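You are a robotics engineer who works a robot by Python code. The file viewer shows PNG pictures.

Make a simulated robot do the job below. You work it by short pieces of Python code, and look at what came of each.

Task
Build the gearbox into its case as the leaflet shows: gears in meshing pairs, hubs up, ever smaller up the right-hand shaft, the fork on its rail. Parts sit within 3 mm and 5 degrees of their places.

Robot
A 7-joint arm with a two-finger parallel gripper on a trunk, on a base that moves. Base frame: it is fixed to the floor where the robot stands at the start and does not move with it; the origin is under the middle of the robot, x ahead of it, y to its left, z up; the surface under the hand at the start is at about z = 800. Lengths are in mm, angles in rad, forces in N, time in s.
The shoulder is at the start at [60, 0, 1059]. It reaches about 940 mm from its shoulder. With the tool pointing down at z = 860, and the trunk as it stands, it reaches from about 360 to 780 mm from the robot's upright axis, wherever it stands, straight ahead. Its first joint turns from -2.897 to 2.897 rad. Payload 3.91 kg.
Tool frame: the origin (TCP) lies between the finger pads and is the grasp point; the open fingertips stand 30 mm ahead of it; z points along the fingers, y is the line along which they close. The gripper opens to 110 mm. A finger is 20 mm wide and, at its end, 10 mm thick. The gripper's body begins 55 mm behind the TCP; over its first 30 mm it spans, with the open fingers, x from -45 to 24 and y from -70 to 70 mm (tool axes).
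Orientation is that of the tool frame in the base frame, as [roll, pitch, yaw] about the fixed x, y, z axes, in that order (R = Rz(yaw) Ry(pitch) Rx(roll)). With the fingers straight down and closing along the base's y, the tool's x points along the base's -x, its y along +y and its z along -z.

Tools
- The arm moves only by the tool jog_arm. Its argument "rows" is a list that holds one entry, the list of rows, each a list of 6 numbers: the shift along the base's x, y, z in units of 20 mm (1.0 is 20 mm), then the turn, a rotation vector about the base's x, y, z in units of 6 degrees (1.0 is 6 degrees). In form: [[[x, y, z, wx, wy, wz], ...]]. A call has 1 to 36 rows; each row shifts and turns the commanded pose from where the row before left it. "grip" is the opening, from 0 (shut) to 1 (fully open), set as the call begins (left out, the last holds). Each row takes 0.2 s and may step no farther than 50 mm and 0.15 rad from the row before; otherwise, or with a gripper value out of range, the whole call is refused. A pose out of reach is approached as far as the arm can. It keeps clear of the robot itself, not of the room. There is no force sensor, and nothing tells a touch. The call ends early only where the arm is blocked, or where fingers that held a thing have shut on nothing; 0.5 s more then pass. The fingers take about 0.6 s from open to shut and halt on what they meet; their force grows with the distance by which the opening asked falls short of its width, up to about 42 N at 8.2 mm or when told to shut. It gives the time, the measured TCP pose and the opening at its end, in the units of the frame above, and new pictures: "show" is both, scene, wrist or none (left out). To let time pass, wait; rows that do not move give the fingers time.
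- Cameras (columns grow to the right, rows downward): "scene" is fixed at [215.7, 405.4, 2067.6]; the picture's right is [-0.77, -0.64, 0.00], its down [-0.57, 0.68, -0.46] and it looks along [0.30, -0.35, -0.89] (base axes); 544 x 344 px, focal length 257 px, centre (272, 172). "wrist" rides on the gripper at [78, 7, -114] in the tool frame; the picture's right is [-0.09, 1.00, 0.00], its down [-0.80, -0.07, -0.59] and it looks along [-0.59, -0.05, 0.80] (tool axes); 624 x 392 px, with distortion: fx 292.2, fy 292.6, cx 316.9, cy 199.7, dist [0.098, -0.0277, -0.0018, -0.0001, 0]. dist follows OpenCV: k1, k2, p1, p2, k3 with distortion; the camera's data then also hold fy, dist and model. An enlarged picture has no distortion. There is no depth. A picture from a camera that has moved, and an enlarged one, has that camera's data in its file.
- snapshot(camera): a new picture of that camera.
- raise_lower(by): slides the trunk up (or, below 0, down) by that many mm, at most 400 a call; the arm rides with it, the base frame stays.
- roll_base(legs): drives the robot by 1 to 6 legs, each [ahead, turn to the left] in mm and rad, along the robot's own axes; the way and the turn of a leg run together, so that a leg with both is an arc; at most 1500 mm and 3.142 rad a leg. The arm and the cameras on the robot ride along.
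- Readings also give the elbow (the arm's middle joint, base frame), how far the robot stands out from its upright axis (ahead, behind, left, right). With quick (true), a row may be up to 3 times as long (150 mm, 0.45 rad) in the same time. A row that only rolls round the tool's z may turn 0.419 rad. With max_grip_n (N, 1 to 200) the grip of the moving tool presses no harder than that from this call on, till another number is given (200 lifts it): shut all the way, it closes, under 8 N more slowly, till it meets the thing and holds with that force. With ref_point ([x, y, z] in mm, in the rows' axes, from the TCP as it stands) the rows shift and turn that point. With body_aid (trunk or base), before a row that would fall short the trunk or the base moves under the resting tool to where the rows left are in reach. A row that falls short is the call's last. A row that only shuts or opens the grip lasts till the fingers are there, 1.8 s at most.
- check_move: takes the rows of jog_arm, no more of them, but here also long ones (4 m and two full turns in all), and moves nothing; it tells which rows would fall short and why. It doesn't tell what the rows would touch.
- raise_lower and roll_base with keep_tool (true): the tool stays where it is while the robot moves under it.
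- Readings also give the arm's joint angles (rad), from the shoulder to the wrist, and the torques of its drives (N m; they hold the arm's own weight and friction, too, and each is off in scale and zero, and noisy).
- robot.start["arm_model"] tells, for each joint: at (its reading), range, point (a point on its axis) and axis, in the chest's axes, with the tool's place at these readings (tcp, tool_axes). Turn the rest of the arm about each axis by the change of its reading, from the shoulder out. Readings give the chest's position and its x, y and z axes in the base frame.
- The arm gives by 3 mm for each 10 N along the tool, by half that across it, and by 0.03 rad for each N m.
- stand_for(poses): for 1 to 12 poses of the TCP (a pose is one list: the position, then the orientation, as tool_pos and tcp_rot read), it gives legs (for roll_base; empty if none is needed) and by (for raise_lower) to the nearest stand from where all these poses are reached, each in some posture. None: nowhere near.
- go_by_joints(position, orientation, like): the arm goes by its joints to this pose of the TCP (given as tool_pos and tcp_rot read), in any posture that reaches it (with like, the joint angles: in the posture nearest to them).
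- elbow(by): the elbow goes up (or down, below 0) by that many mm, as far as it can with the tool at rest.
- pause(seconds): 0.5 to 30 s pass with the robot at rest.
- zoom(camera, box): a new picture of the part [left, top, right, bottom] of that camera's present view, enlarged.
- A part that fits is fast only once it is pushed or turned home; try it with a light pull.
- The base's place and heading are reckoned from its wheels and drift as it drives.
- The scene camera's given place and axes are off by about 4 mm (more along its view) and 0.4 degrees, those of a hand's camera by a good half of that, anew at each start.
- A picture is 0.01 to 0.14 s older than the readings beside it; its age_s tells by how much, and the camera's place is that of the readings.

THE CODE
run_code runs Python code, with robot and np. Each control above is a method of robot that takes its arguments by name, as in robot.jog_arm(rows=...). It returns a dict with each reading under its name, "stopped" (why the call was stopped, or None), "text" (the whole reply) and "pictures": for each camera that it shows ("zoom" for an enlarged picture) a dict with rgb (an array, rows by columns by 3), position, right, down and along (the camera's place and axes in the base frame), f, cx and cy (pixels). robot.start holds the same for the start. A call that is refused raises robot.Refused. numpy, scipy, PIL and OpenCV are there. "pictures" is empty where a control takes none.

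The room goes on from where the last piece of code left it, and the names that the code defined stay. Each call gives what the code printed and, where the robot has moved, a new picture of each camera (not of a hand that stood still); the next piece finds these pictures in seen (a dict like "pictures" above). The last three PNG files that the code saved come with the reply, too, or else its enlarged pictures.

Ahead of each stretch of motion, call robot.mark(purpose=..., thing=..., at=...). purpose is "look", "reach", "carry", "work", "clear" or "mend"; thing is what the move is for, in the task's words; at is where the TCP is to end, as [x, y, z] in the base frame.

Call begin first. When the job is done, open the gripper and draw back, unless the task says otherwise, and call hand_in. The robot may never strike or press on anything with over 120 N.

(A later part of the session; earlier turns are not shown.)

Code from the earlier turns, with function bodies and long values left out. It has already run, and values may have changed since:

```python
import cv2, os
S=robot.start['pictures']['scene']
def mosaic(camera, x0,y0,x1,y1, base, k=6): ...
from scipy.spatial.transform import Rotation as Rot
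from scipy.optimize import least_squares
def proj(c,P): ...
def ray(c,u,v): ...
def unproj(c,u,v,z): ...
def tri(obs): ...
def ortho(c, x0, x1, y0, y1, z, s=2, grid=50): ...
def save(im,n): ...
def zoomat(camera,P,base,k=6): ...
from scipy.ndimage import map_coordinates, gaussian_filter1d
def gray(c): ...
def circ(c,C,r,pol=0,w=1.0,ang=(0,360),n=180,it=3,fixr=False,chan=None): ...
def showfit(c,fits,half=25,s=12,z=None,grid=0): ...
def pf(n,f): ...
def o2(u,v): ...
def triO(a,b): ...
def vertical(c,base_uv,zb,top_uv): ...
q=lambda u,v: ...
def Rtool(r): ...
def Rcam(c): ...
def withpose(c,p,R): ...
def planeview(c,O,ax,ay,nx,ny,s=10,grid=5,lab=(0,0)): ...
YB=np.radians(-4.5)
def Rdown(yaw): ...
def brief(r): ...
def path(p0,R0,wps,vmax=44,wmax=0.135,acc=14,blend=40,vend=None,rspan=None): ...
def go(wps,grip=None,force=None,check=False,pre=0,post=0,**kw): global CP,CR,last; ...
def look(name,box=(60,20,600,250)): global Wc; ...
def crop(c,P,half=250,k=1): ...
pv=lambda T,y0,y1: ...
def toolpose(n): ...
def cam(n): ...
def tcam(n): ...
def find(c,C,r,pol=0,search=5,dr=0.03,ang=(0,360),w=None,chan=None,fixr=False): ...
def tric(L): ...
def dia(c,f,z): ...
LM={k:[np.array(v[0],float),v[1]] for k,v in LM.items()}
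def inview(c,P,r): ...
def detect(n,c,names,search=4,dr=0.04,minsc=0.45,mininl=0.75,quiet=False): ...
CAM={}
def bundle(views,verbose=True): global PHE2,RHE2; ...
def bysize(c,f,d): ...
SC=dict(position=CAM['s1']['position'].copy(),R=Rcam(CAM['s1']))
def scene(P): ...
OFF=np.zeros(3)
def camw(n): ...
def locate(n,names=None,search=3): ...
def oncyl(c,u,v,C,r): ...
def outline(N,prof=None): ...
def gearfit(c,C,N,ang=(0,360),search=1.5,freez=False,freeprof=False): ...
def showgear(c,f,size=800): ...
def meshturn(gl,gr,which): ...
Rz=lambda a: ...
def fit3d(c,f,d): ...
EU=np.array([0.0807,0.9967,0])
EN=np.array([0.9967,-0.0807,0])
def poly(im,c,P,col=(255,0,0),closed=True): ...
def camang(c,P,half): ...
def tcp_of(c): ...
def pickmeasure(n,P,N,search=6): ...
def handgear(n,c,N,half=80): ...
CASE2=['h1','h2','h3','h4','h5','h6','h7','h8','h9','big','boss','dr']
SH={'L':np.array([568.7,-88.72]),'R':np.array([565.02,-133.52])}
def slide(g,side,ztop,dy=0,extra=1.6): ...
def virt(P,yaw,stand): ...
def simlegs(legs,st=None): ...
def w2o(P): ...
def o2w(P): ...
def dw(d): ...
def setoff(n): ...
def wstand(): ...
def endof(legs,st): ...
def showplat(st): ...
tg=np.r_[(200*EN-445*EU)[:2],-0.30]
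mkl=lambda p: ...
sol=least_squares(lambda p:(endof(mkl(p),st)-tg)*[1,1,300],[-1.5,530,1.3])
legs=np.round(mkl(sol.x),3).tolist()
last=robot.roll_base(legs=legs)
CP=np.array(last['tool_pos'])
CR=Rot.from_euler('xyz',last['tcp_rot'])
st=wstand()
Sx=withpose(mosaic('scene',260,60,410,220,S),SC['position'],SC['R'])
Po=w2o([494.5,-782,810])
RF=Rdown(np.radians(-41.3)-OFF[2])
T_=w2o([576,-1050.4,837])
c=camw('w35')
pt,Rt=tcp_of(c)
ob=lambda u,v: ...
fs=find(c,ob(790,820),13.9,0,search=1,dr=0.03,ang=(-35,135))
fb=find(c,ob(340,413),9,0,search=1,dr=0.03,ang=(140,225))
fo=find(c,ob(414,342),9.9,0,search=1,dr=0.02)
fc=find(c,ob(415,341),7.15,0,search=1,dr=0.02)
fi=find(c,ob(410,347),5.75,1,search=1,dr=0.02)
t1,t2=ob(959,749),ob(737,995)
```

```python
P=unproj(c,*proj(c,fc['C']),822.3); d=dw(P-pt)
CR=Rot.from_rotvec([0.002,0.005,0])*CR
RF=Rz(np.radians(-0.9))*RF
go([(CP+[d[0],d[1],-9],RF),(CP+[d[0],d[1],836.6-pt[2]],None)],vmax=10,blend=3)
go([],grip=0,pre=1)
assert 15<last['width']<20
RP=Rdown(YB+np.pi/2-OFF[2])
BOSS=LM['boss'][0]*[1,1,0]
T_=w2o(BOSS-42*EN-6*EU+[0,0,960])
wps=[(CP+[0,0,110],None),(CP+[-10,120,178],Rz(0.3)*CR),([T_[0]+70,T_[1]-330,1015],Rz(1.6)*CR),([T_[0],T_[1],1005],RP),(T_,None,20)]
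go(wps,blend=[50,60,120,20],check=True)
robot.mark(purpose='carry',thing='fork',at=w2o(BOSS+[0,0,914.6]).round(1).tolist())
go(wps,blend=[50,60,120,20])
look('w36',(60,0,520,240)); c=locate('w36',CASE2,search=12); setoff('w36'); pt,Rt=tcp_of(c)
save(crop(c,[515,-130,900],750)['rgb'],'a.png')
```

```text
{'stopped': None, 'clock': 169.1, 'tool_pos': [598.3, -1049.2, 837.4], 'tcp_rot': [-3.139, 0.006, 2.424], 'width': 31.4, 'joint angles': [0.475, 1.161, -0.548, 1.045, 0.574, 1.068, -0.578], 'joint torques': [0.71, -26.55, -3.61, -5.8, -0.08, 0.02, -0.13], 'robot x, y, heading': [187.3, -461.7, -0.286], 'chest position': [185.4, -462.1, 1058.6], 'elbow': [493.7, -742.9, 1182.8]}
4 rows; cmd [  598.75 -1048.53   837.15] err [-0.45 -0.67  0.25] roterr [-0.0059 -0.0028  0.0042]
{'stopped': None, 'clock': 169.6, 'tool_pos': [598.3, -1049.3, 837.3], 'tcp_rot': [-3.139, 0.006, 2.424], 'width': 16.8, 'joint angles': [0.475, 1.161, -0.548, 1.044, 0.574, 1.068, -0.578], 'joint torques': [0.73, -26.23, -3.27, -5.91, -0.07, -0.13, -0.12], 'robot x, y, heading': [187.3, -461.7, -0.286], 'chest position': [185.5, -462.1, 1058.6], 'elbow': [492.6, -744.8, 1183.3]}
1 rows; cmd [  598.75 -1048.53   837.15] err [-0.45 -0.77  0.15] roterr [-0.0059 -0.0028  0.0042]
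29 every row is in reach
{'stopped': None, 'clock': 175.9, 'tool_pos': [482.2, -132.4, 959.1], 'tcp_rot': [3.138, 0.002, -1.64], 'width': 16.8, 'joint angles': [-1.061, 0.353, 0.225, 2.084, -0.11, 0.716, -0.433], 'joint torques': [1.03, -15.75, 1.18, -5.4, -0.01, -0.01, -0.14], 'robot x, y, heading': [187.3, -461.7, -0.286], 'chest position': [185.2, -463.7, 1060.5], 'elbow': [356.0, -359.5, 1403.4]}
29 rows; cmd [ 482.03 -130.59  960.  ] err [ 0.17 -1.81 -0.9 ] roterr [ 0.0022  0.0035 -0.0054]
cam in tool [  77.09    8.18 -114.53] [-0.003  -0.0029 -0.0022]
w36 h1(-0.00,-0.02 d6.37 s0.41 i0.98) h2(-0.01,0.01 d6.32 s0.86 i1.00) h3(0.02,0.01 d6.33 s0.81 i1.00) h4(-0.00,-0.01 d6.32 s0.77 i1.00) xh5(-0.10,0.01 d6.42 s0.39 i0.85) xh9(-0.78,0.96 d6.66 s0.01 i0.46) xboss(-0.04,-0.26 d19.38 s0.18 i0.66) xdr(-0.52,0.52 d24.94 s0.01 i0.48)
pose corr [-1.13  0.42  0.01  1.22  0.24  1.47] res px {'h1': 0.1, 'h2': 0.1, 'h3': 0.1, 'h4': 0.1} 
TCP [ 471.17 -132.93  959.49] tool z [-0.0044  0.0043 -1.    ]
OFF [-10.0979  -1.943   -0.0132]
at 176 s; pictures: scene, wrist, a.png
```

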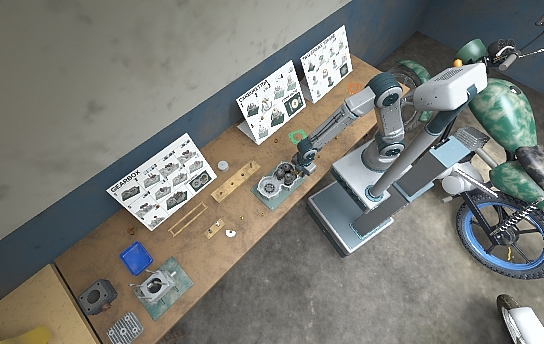

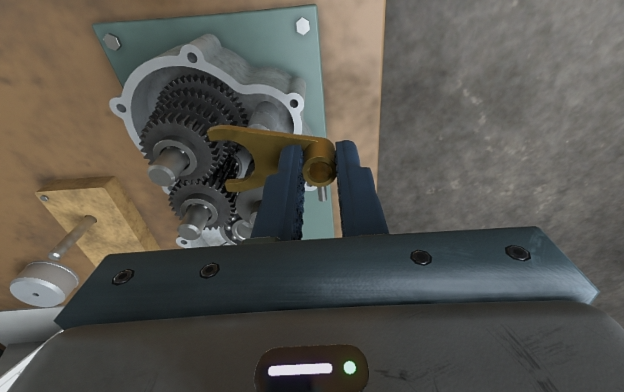

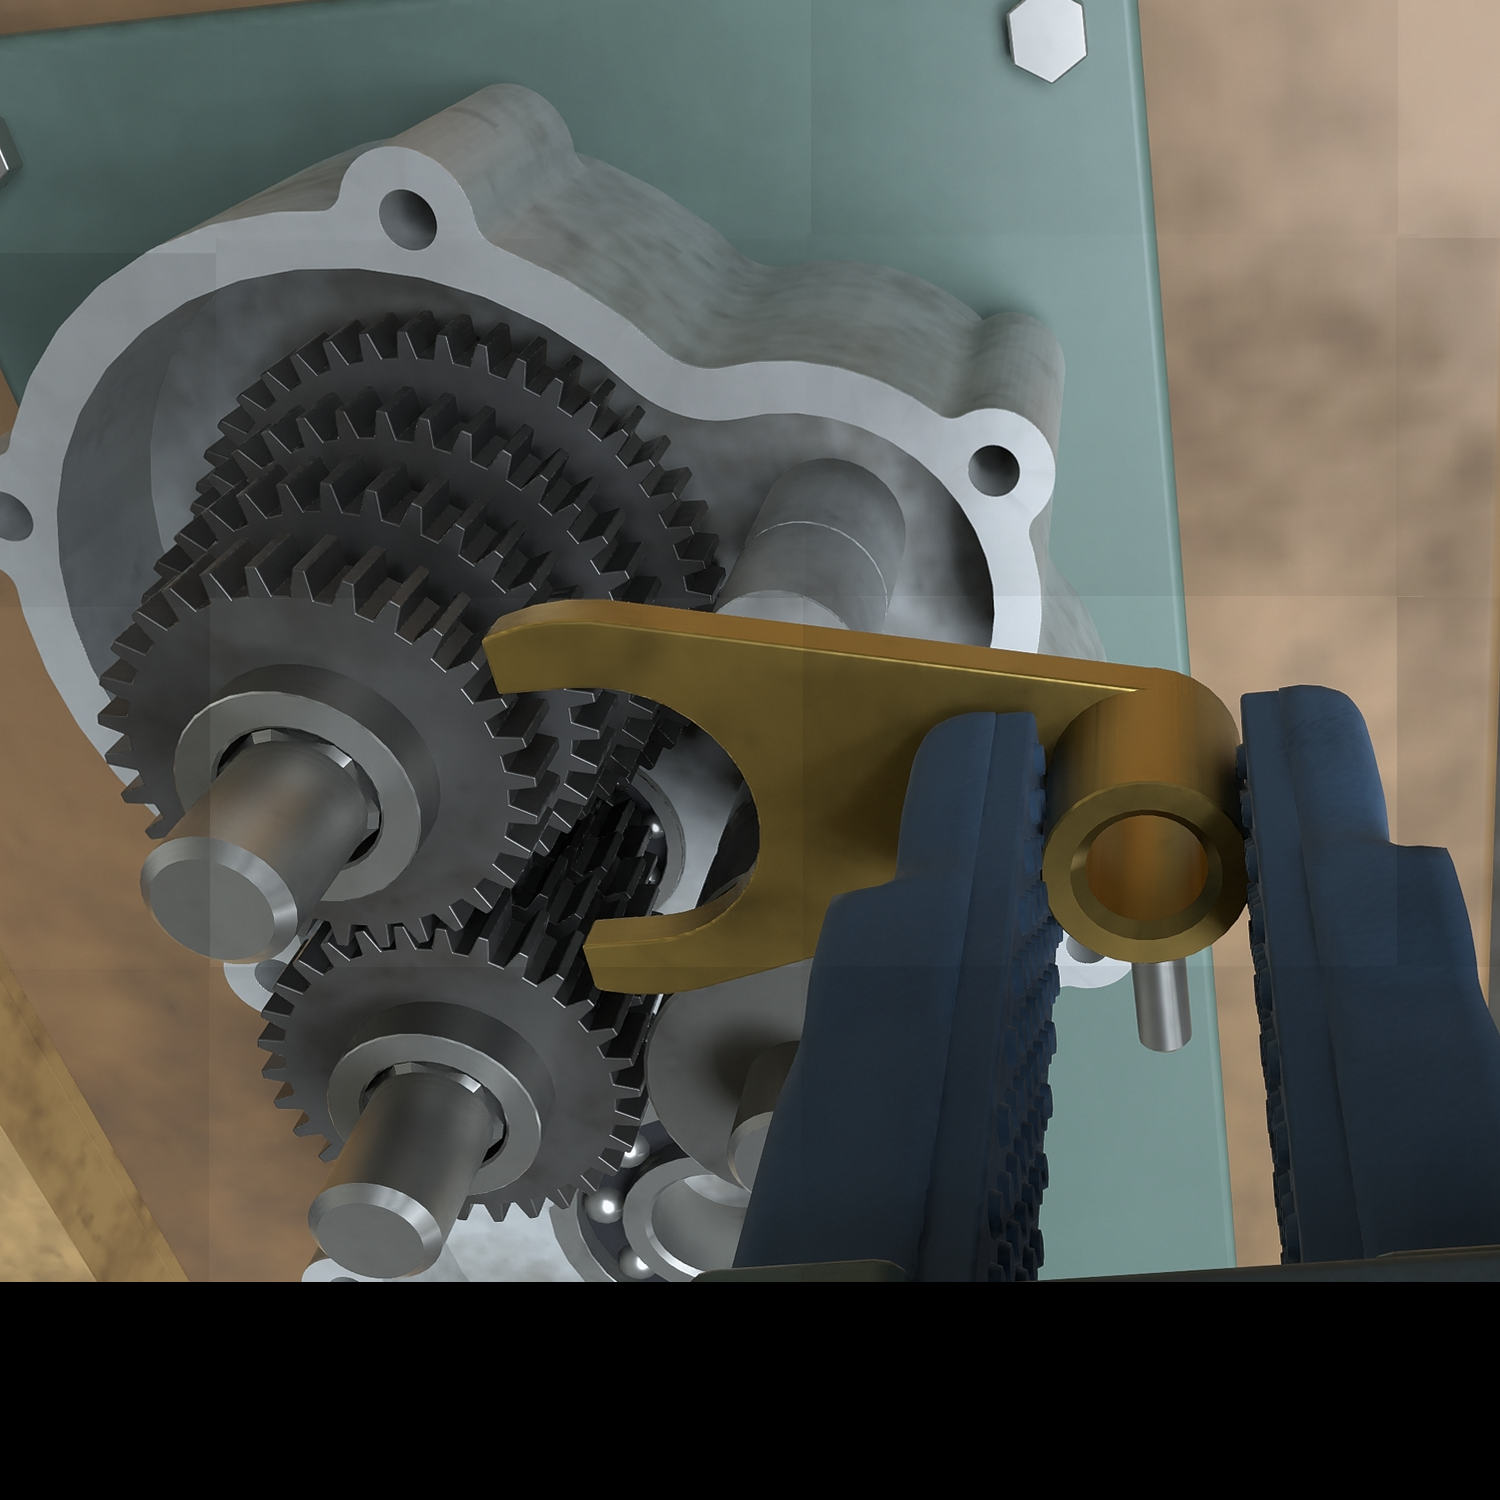

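```python
OFF_now=OFF.copy(); OFF[:]=[-8.77806945,-2.63210381,-0.0147]; C35=camw('w35'); OFF[:]=OFF_now
def onz(P,z): return unproj(C35,*proj(C35,P),z)
F0=onz(fc['C'],822.4)*[1,1,0]+[0,0,800]; v=onz(fs['C'],805)-F0; RF0=Rz(np.arctan2(v[1],v[0])).as_matrix(); print(np.linalg.norm(v[:2]),np.degrees(np.arctan2(v[1],v[0])))
MP=[];MT=[]
def addarc(f,z,a0,a1,n):
    C=onz(f['C'],z); r=dia(C35,f,z)/2
    for a in np.radians(np.linspace(a0,a1,n)): MP.append(C+r*np.array([np.cos(a),np.sin(a),0])); MT.append([-np.sin(a),np.cos(a),0])
def addline(p,q_,z,n):
    p,q_=onz(p,z),onz(q_,z)
    for t in np.linspace(0.1,0.9,n): MP.append(p+(q_-p)*t); MT.append((q_-p)/np.linalg.norm(q_-p))
addarc(fs,805,-35,135,50); addarc(fc,822.4,0,354,50); addarc(fi,821.2,0,354,40)
addline(ob(997,706),ob(959,749),805,8); addline(ob(737,995),ob(698,1037),805,8); addline(ob(737,995),ob(680,941),805,10); addline(ob(959,749),ob(900,696),805,10); addline(ob(269,496),ob(600,965),805,40)
MP=np.array(MP);MT=np.array(MT)
def edgesearch(c,P,Tn,w):
    uv=proj(c,P); t=proj(c,P+0.1*Tn)-uv; t/=np.linalg.norm(t,axis=1)[:,None]; n=t[:,::-1]*[1,-1]
    s=np.arange(-w-3,w+3,0.25); q_=uv[:,None,:]+n[:,None,:]*s[None,:,None]
    gr=sum(gaussian_filter1d(map_coordinates(c['rgb'][...,k_],[q_[...,1],q_[...,0]],order=1,output=float),2.5,axis=1,order=1)**2 for k_ in range(3))
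    gr=gaussian_filter1d(np.sqrt(gr),4,axis=1); gr[:,np.abs(s)>w]=0
    return uv+n*s[gr.argmax(1)][:,None],n
E,_=edgesearch(C35,MP,MT,2.5); MP=np.array([unproj(C35,*e,p[2]) for e,p in zip(E,MP)])
MPf=(MP-F0)@RF0; MTf=MT@RF0
def forkfit(c,P,R,mask=None,ws=(9,5,3,2,2)):
    mp,mt=(MPf,MTf) if mask is None else (MPf[mask],MTf[mask])
    for w in ws:
        E,n=edgesearch(c,P+mp@R.T,mt@R.T,w)
        res=lambda x:np.r_[((proj(c,P+x[:3]+mp@(Rot.from_rotvec(x[3:]/50).as_matrix()@R).T)-E)*n).sum(1),x*0.1]
        s=least_squares(res,np.zeros(6),loss='cauchy',f_scale=max(0.5,w/5)); P=P+s.x[:3]; R=Rot.from_rotvec(s.x[3:]/50).as_matrix()@R
    print('fork foot',P.round(2),'rpy deg',Rot.from_matrix(R).as_euler('xyz',degrees=True).round(2),'med px %.2f'%np.median(np.abs(s.fun)),'tips z',(P+R@[57.7,16,0])[2].round(2),(P+R@[57.7,-16,0])[2].round(2),'slot',(P+R@[50,0,0]).round(2))
    return P,R
def showfork(c,P,R):
    cc=crop(c,P+R@[25,0,8],520); im=cc['rgb'].copy()
    for u,v in proj(cc,P+MPf@R.T): cv2.circle(im,(int(round(u)),int(round(v))),1,(255,0,0),-1)
    return im
f=find(c,pt-[0,0,14.5],6.4,0,search=2,dr=0.015); Ptop=bysize(c,f,12.82); print(Ptop-pt)
FP,FR=forkfit(c,Ptop-[0,0,22.4],Rz(YB).as_matrix()); print(FP-pt)
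FPt=Rt.T@(FP-pt); FRt=Rt.T@FR
gR=gearfit(c,[*SH['R'],894.7],30,ang=(150,400),search=0.9,freez=True)
save(showfork(c,FP,FR),'a.png')
```

```text
50.012392556357774 -132.09953298368154
[  0.19136533  -0.8320648  -14.81491209]
fork foot [ 471.3  -133.65  922.14] rpy deg [ 0.05  0.22 -4.6 ] med px 0.25 tips z 921.94 921.91 slot [ 521.14 -137.66  921.95]
[  0.1228007   -0.72865663 -37.34760803]
gear 30 [ 564.59 -133.86  895.45] phase deg 10.48 score 0.59
at 176 s; pictures: a.png
```

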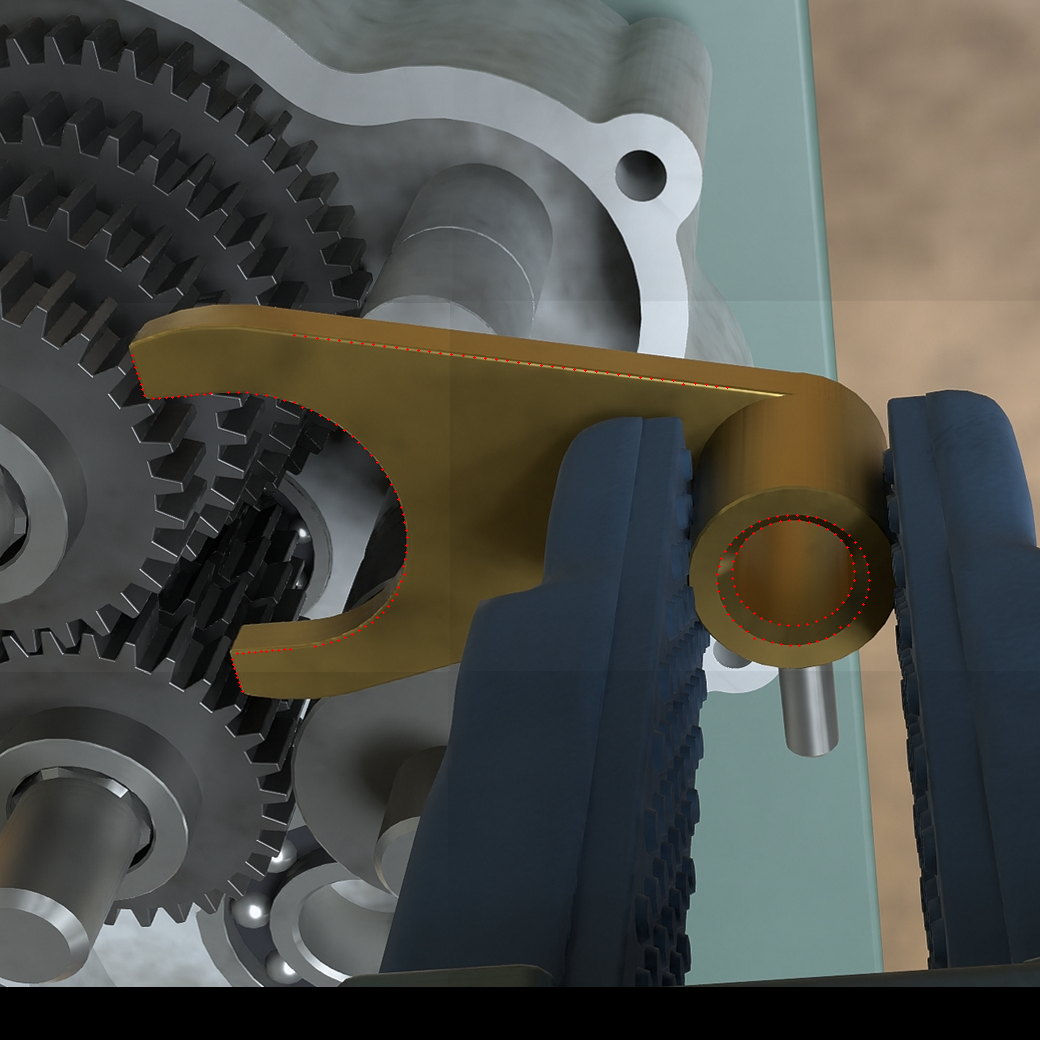

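```python
tgt=BOSS-35*EN-2*EU+[0,0,879.3]; d=dw(tgt-FP); print(d)
robot.mark(purpose='carry',thing='fork',at=w2o(BOSS+[0,0,915.4]).round(1).tolist())
go([(CP+d,None)],vmax=14)
look('w37',(20,0,520,240)); c=locate('w37',CASE2); pt,Rt=tcp_of(c)
print('by hand',(pt+Rt@FPt).round(2))
FP,FR=forkfit(c,pt+Rt@FPt,Rt@FRt,ws=(3,2,2))
save(crop(c,[520,-130,880],750)['rgb'],'a.png')
```

```text
[  8.74245133   5.11600011 -42.84178802]
{'stopped': None, 'clock': 177.2, 'tool_pos': [491.6, -126.0, 917.0], 'tcp_rot': [3.142, 0.009, -1.631], 'width': 16.8, 'joint angles': [-1.07, 0.456, 0.206, 2.08, -0.152, 0.613, -0.419], 'joint torques': [0.92, -16.79, 1.38, -5.07, -0.01, -0.1, -0.05], 'robot x, y, heading': [187.3, -461.7, -0.286], 'chest position': [185.1, -463.8, 1060.5], 'elbow': [378.3, -333.0, 1386.8]}
4 rows; cmd [ 490.77 -125.48  917.16] err [ 0.83 -0.52 -0.16] roterr [ 0.009  -0.001   0.0036]
cam in tool [  77.19    7.66 -113.1 ] [ 0.     -0.0003 -0.0025]
w37 h1(0.02,0.02 d6.30 s0.86 i1.00) h2(-0.01,-0.03 d6.32 s0.79 i1.00) h3(0.01,0.02 d6.34 s0.79 i1.00) h4(-0.00,-0.01 d6.31 s0.77 i1.00) xh5(0.23,0.32 d5.76 s0.12 i0.56) xboss(-0.32,0.07 d20.56 s0.20 i0.58) xdr(0.84,-0.37 d24.42 s0.01 i0.42)
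pose corr [-0.3  -0.1   0.04 -0.85  0.42  0.69] res px {'h1': 0.2, 'h2': 0.3, 'h3': 0.3, 'h4': 0.1} 
TCP [ 480.58 -126.98  916.5 ] tool z [ 0.0013  0.0075 -1.    ]
by hand [ 480.92 -127.59  879.15]
fork foot [ 480.9  -127.55  879.12] rpy deg [ 0.25 -0.04 -4.06] med px 0.28 tips z 879.23 879.09 slot [ 530.78 -131.1   879.15]
at 177 s; pictures: scene, wrist, a.png
```

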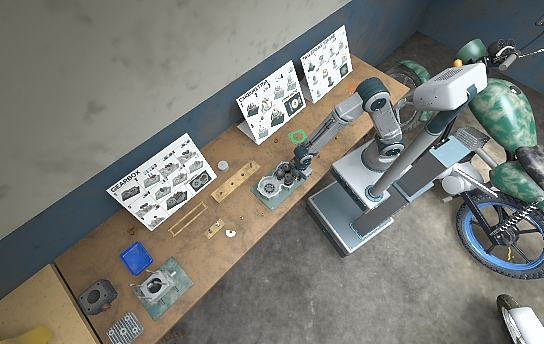

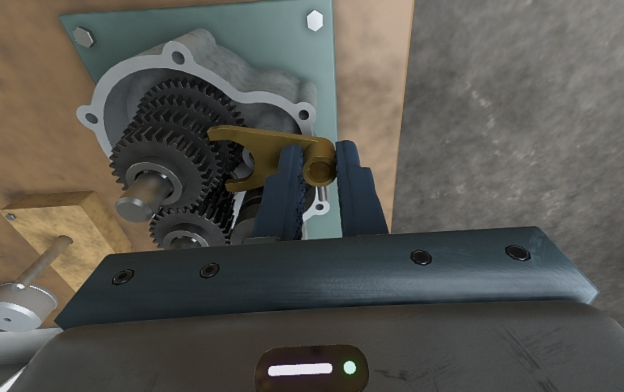

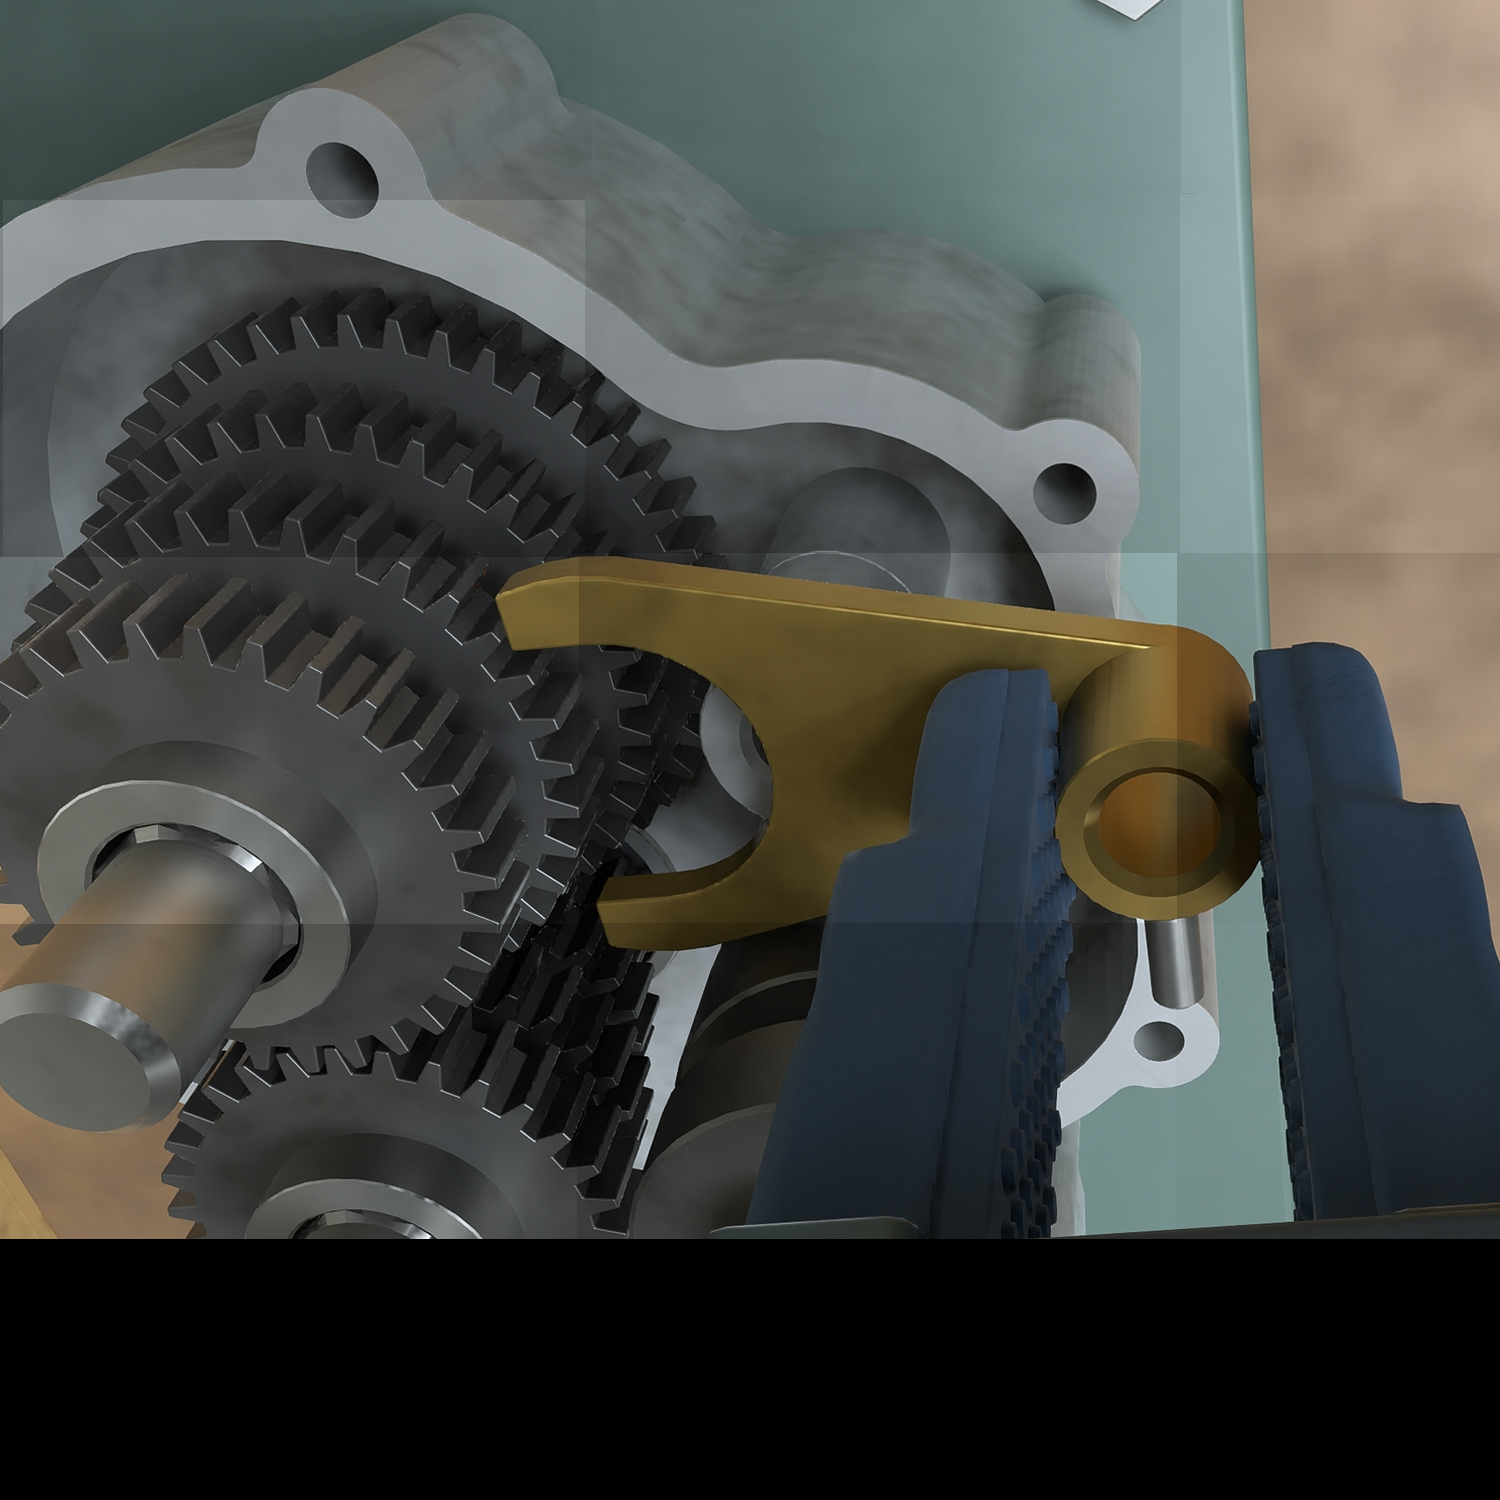

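```python
FD=np.r_[SH['R'],0]-BOSS; FD/=np.linalg.norm(FD); FY=np.arctan2(FD[1],FD[0])
def forkstep(n,back,z,vmax=5,turn=True):
    global c,pt,Rt,FP,FR
    tgt=BOSS-back*FD+[0,0,z]; d=dw(tgt-FP); dy=FY-np.arctan2(FR[1,0],FR[0,0]); print('move',d.round(2),np.degrees(dy).round(2))
    go([(CP+d,Rz(dy if turn else 0)*CR)],vmax=vmax)
    look(n,(20,0,520,240)); c=locate(n,CASE2); pt,Rt=tcp_of(c)
    print('by hand',(pt+Rt@FPt).round(2))
    FP,FR=forkfit(c,pt+Rt@FPt,Rt@FRt,mask=(MPf[:,0]<back+22),ws=(6,3,2,2))
    e=FP-tgt; print('error along, across, up',np.round([e@FD,e@EU,e[2]],2))
    save(crop(c,FP+25*FD,700)['rgb'],'a.png')
forkstep('w38',20,878.9)
```

```text
move [14.31 -0.16 -0.22] -0.47
{'stopped': None, 'clock': 178.2, 'tool_pos': [504.6, -125.7, 917.3], 'tcp_rot': [3.141, 0.007, -1.64], 'width': 16.8, 'joint angles': [-1.045, 0.468, 0.204, 2.054, -0.148, 0.627, -0.44], 'joint torques': [0.44, -16.22, 0.97, -5.6, -0.15, -0.15, -0.04], 'robot x, y, heading': [187.3, -461.7, -0.286], 'chest position': [185.2, -463.6, 1060.5], 'elbow': [387.2, -332.5, 1382.7]}
3 rows; cmd [ 505.08 -125.64  916.94] err [-0.48 -0.06  0.36] roterr [0.007  0.0001 0.0029]
cam in tool [  77.41    5.97 -112.64] [-0.0015 -0.0003 -0.0033]
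w38 h1(0.03,-0.00 d6.28 s0.46 i0.95) h2(-0.03,-0.01 d6.32 s0.86 i1.00) h3(0.01,0.02 d6.33 s0.80 i1.00) h4(-0.00,-0.01 d6.33 s0.77 i1.00) xh5(0.88,-0.63 d6.21 s0.01 i0.44) xboss(-0.60,-0.80 d20.32 s0.09 i0.42) xdr(-0.16,0.68 d24.71 s0.02 i0.48)
pose corr [-0.06 -1.1   0.3   0.23  0.44  0.24] res px {'h1': 0.2, 'h2': 0.3, 'h3': 0.2, 'h4': 0.0} 
TCP [ 494.64 -127.91  916.91] tool z [-0.0006  0.0066 -1.    ]
by hand [ 494.9  -128.55  879.56]
fork foot [ 494.88 -128.43  879.52] rpy deg [ 0.43  0.12 -4.5 ] med px 0.23 tips z 879.52 879.28 slot [ 544.72 -132.36  879.41]
error along, across, up [-0.29 -0.55  0.62]
at 178 s; pictures: scene, wrist, a.png
```

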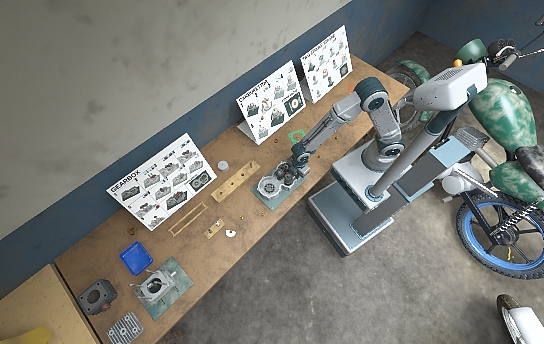

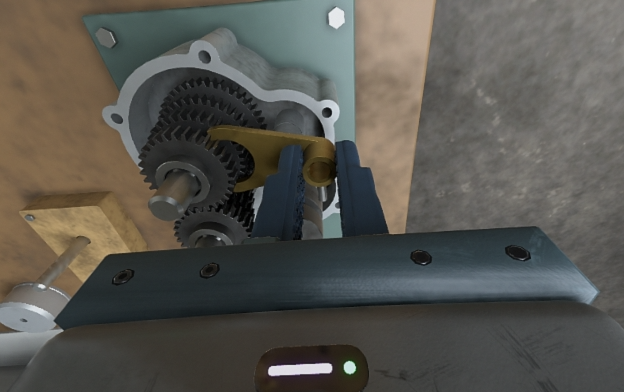

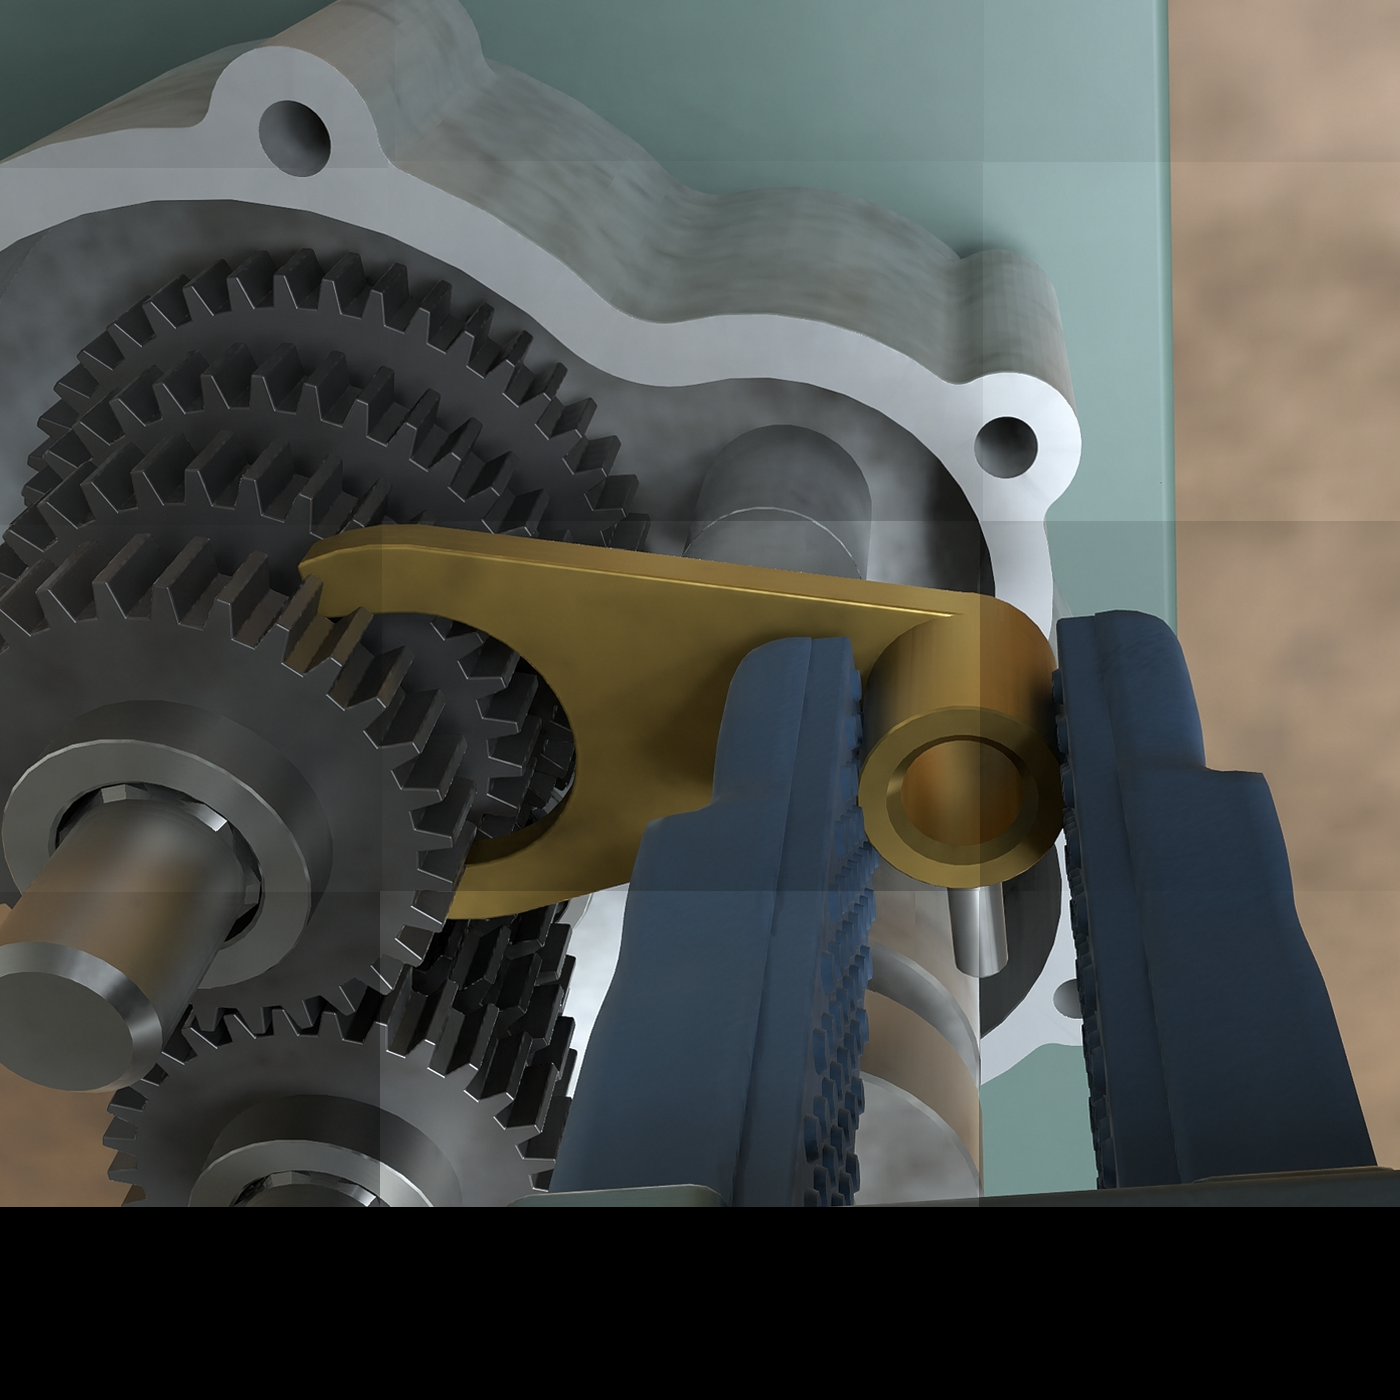

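```python
def forkstep(n,steps,vmax=5):
    global c,pt,Rt,FP,FR
    wps=[]
    for back,z in steps: tgt=BOSS-back*FD+[0,0,z]; wps.append((CP+dw(tgt-FP),None))
    go(wps,vmax=vmax,blend=1.5)
    look(n,(20,0,520,240)); c=locate(n,CASE2); pt,Rt=tcp_of(c)
    print('by hand',(pt+Rt@FPt).round(2))
    FP,FR=forkfit(c,pt+Rt@FPt,Rt@FRt,mask=(MPf[:,0]<back+22)|((MPf[:,1]<-14)&(MPf[:,0]<back+35)),ws=(6,3,2,2))
    e=FP-tgt; print('error along, across, up',np.round([e@FD,e@EU,e[2]],2))
    save(crop(c,FP+25*FD,700)['rgb'],'a.png')
forkstep('w39',[(15,878.6),(4,878.6)])
```

```text
{'stopped': None, 'clock': 179.4, 'tool_pos': [521.5, -126.8, 915.7], 'tcp_rot': [3.141, 0.007, -1.64], 'width': 16.8, 'joint angles': [-1.019, 0.489, 0.202, 2.023, -0.152, 0.639, -0.468], 'joint torques': [0.12, -16.94, 1.29, -5.34, -0.14, -0.11, -0.04], 'robot x, y, heading': [187.3, -461.7, -0.286], 'chest position': [185.3, -463.7, 1060.5], 'elbow': [394.4, -333.6, 1377.7]}
4 rows; cmd [ 521.38 -126.16  916.02] err [ 0.12 -0.64 -0.32] roterr [0.007  0.0001 0.0029]
cam in tool [  76.74    5.02 -112.94] [-0.0016 -0.0034 -0.0043]
w39 xh1(-0.34,-0.66 d6.23 s0.00 i0.51) h2(-0.00,-0.00 d6.32 s0.90 i1.00) h3(0.01,0.01 d6.31 s0.80 i1.00) h4(-0.01,-0.01 d6.32 s0.75 i0.99) xh5(-0.34,0.06 d6.17 s0.00 i0.45) xboss(0.28,-0.46 d19.18 s0.07 i0.44) xdr(0.11,0.84 d24.62 s0.13 i0.40)
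pose corr [-1.29 -0.67  0.64  0.13 -0.33 -0.36] res px {'h2': 0.0, 'h3': 0.1, 'h4': 0.1} 
TCP [ 510.91 -128.44  915.86] tool z [ 0.0002  0.0081 -1.    ]
by hand [ 511.21 -129.03  878.51]
fork foot [ 511.16 -128.97  878.58] rpy deg [ 0.51  0.1  -4.36] med px 0.22 tips z 878.62 878.33 slot [ 561.02 -132.77  878.49]
error along, across, up [-0.02  0.2  -0.02]
at 179 s; pictures: scene, wrist, a.png
```

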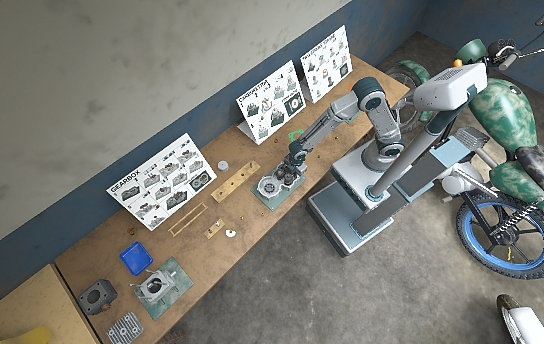

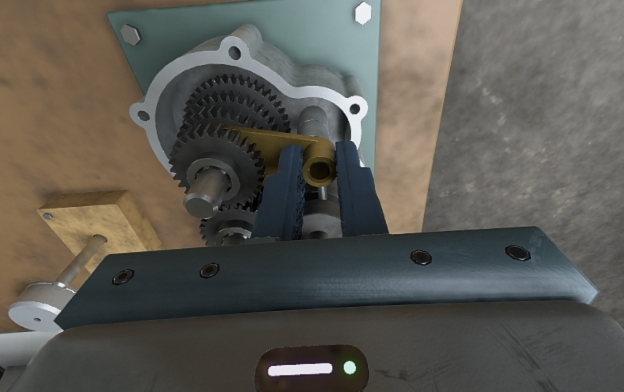

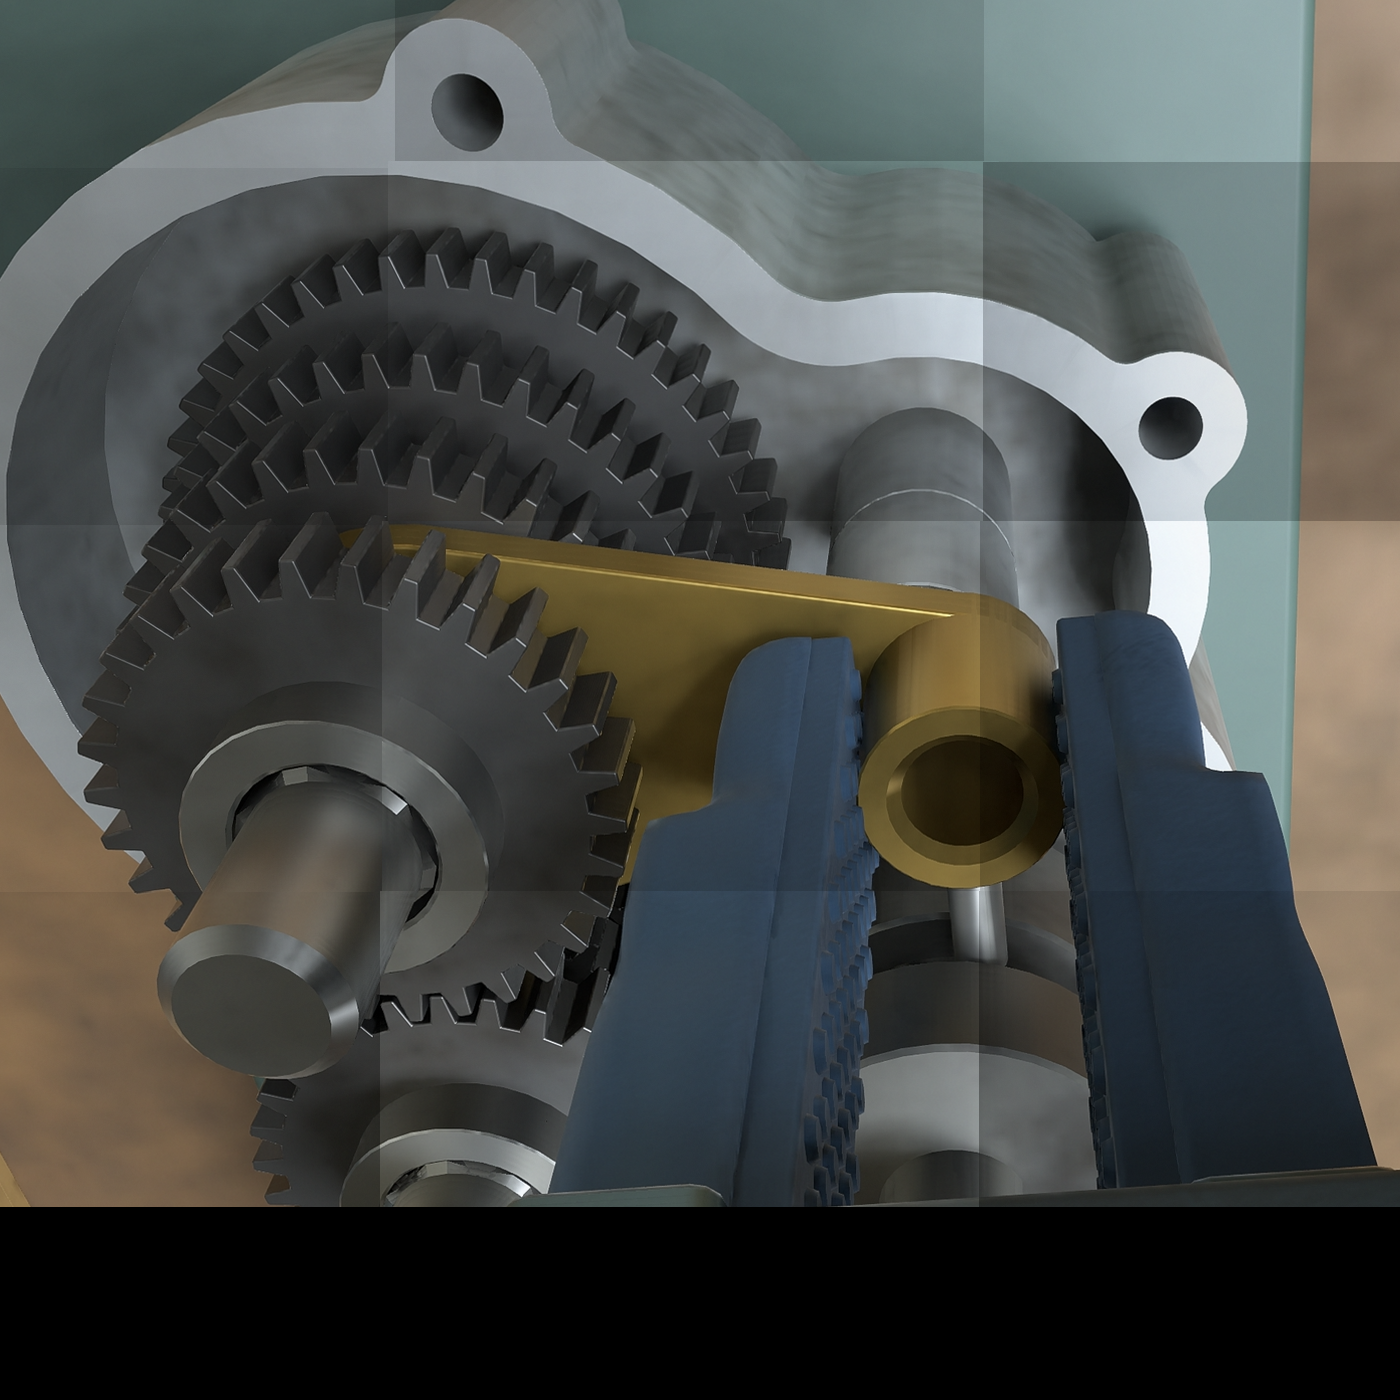

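```python
forkstep('w40',[(0.3,878.5),(0,877.7)],vmax=3)
```

```text
{'stopped': None, 'clock': 180.2, 'tool_pos': [525.3, -127.1, 916.8], 'tcp_rot': [3.141, 0.01, -1.638], 'width': 16.8, 'joint angles': [-1.012, 0.492, 0.202, 2.018, -0.152, 0.639, -0.476], 'joint torques': [1.41, -17.25, 1.41, -5.09, -0.01, -0.07, -0.09], 'robot x, y, heading': [187.3, -461.7, -0.286], 'chest position': [185.2, -463.7, 1060.5], 'elbow': [396.3, -330.1, 1378.9]}
2 rows; cmd [ 525.38 -126.62  915.14] err [-0.08 -0.48  1.66] roterr [ 0.01   -0.0001  0.0049]
cam in tool [  77.23    5.62 -112.77] [-0.0011  0.0019 -0.0016]
w40 xh1(0.17,0.73 d6.00 s0.00 i0.50) h2(-0.01,0.00 d6.33 s0.91 i1.00) h3(0.02,0.01 d6.32 s0.82 i1.00) h4(-0.01,-0.01 d6.32 s0.75 i1.00) xh5(-0.14,0.33 d6.49 s0.00 i0.45) xboss(0.49,-0.64 d19.02 s0.10 i0.58) xdr(0.56,0.87 d24.57 s0.15 i0.46)
pose corr [-1.23 -0.66 -0.87 -0.41 -0.22 -0.24] res px {'h2': 0.1, 'h3': 0.2, 'h4': 0.1} 
TCP [ 514.48 -129.21  915.22] tool z [ 0.0004  0.0079 -1.    ]
by hand [ 514.78 -129.81  877.87]
fork foot [ 514.75 -129.79  877.97] rpy deg [ 0.46  0.05 -4.29] med px 0.14 tips z 878.05 877.79 slot [ 564.61 -133.53  877.92]
error along, across, up [-0.38 -0.33  0.27]
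at 180 s; pictures: scene, wrist, a.png
```

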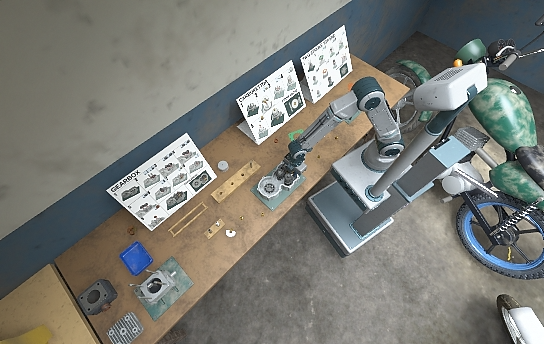

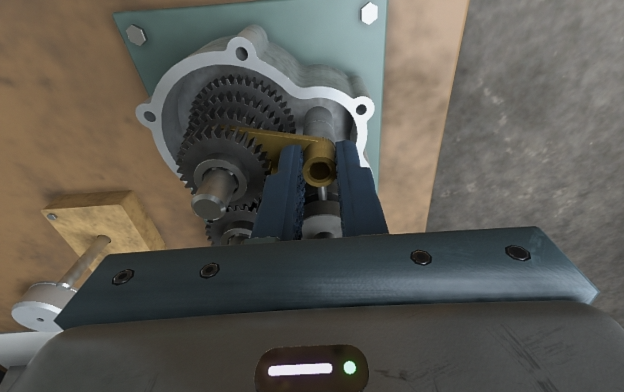

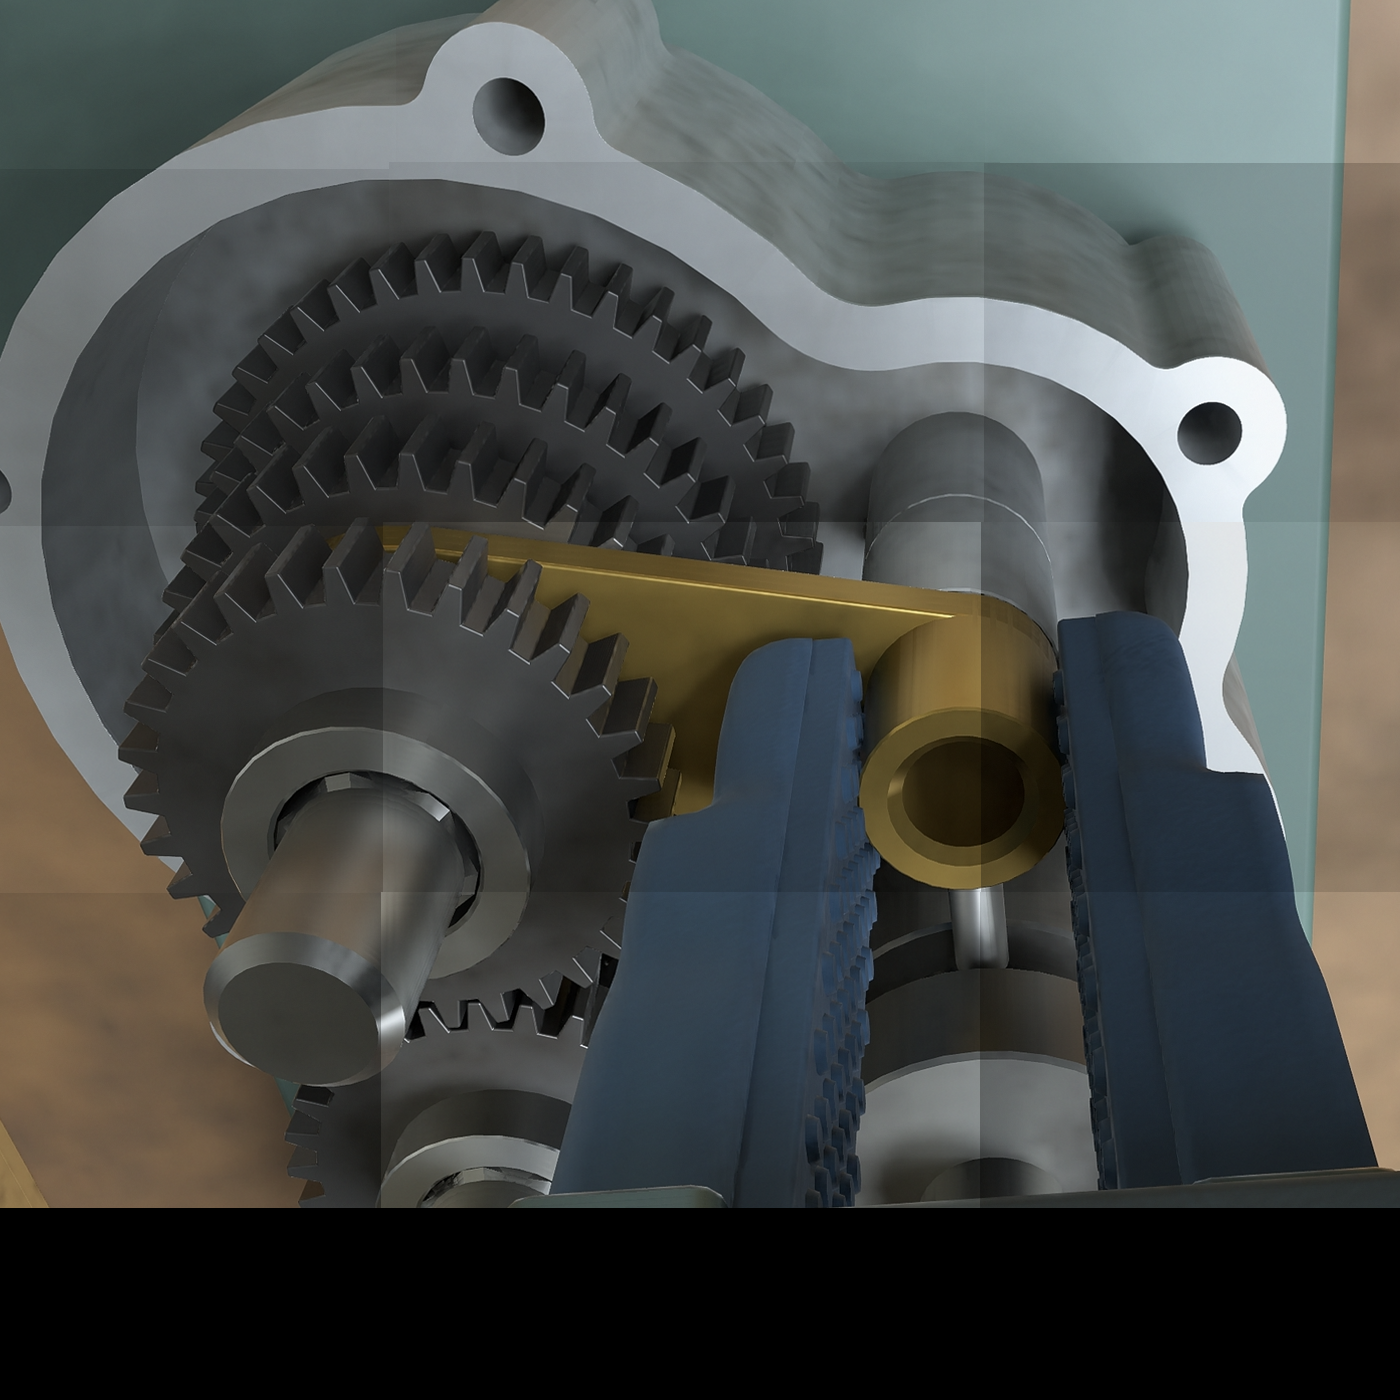

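```python
def cylfit(cams,A,B,r,ts=(0.05,0.9),ws=(14,6,3,2),prior=0.02,fixr=False):
    "axis through A (top) and B, both free in x,y, from the outlines"
    A=np.array(A,float);B=np.array(B,float); t=np.linspace(*ts,40)[:,None]
    def sil(c,A,B,r):
        ax=(B-A)/np.linalg.norm(B-A); P=A+(B-A)*t; v=c['position']-A; v-=ax*(v@ax); D=np.linalg.norm(v); v/=D; s=np.cross(ax,v); k=r/D
        return np.vstack([P+r*(k*v+sg*np.sqrt(1-k*k)*s) for sg in (1,-1)]),ax
    for w in ws:
        Es=[edgesearch(c,*sil(c,A,B,r),w if c['position'][2]<2000 else min(w,3)) for c in cams]
        mk=lambda x:(A+[x[0],x[1],0],B+[x[2],x[3],0],r+(0 if fixr else x[4]))
        res=lambda x:np.r_[np.concatenate([((proj(c,sil(c,*mk(x))[0])-E)*n).sum(1) for c,(E,n) in zip(cams,Es)]),x[:2]/0.02,x[2:]*prior]
        s=least_squares(res,np.zeros(5),loss='cauchy',f_scale=max(0.5,w/5)); A,B,r=mk(s.x)
    print('top',A.round(2),'low',B.round(2),'d %.2f'%(2*r),'med',np.median(np.abs(s.fun)).round(2)); return A,B,r
A_,B_,r_=cylfit([CAM['w2'],CAM['w3'],CAM['w0'],CAM['w1']],LM['rail'][0],[732.7,-41.5,824],4.9)
print('lean deg',np.degrees((A_-B_)[:2]/52))
cc=crop(CAM['w36'],[732.7,-42,850],250,2); im=cc['rgb'].copy(); poly(im,cc,[A_,B_]); 
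c2=crop(CAM['w2'],[732.7,-42,850],250,2); im2=c2['rgb'].copy(); poly(im2,c2,[A_,B_]); save(np.hstack([im,im2]),'a.png')
# depth of the boss's bore from an earlier view
c9=CAM['w9']; cc=crop(CAM['w10'],[565,-115,860],600); print('bore floor',[ (z,round(np.linalg.norm((unproj(cc,368,154,z)-BOSS)[:2]),2)) for z in (846,850,852,854,858)])
```

```text
top [732.71 -43.47 876.03] low [732.74 -43.48 824.  ] d 9.94 med 0.24
lean deg [-0.03601494  0.00958683]
bore floor [(846, np.float64(7.19)), (850, np.float64(6.41)), (852, np.float64(6.02)), (854, np.float64(5.62)), (858, np.float64(4.84))]
at 180 s; pictures: a.png
```

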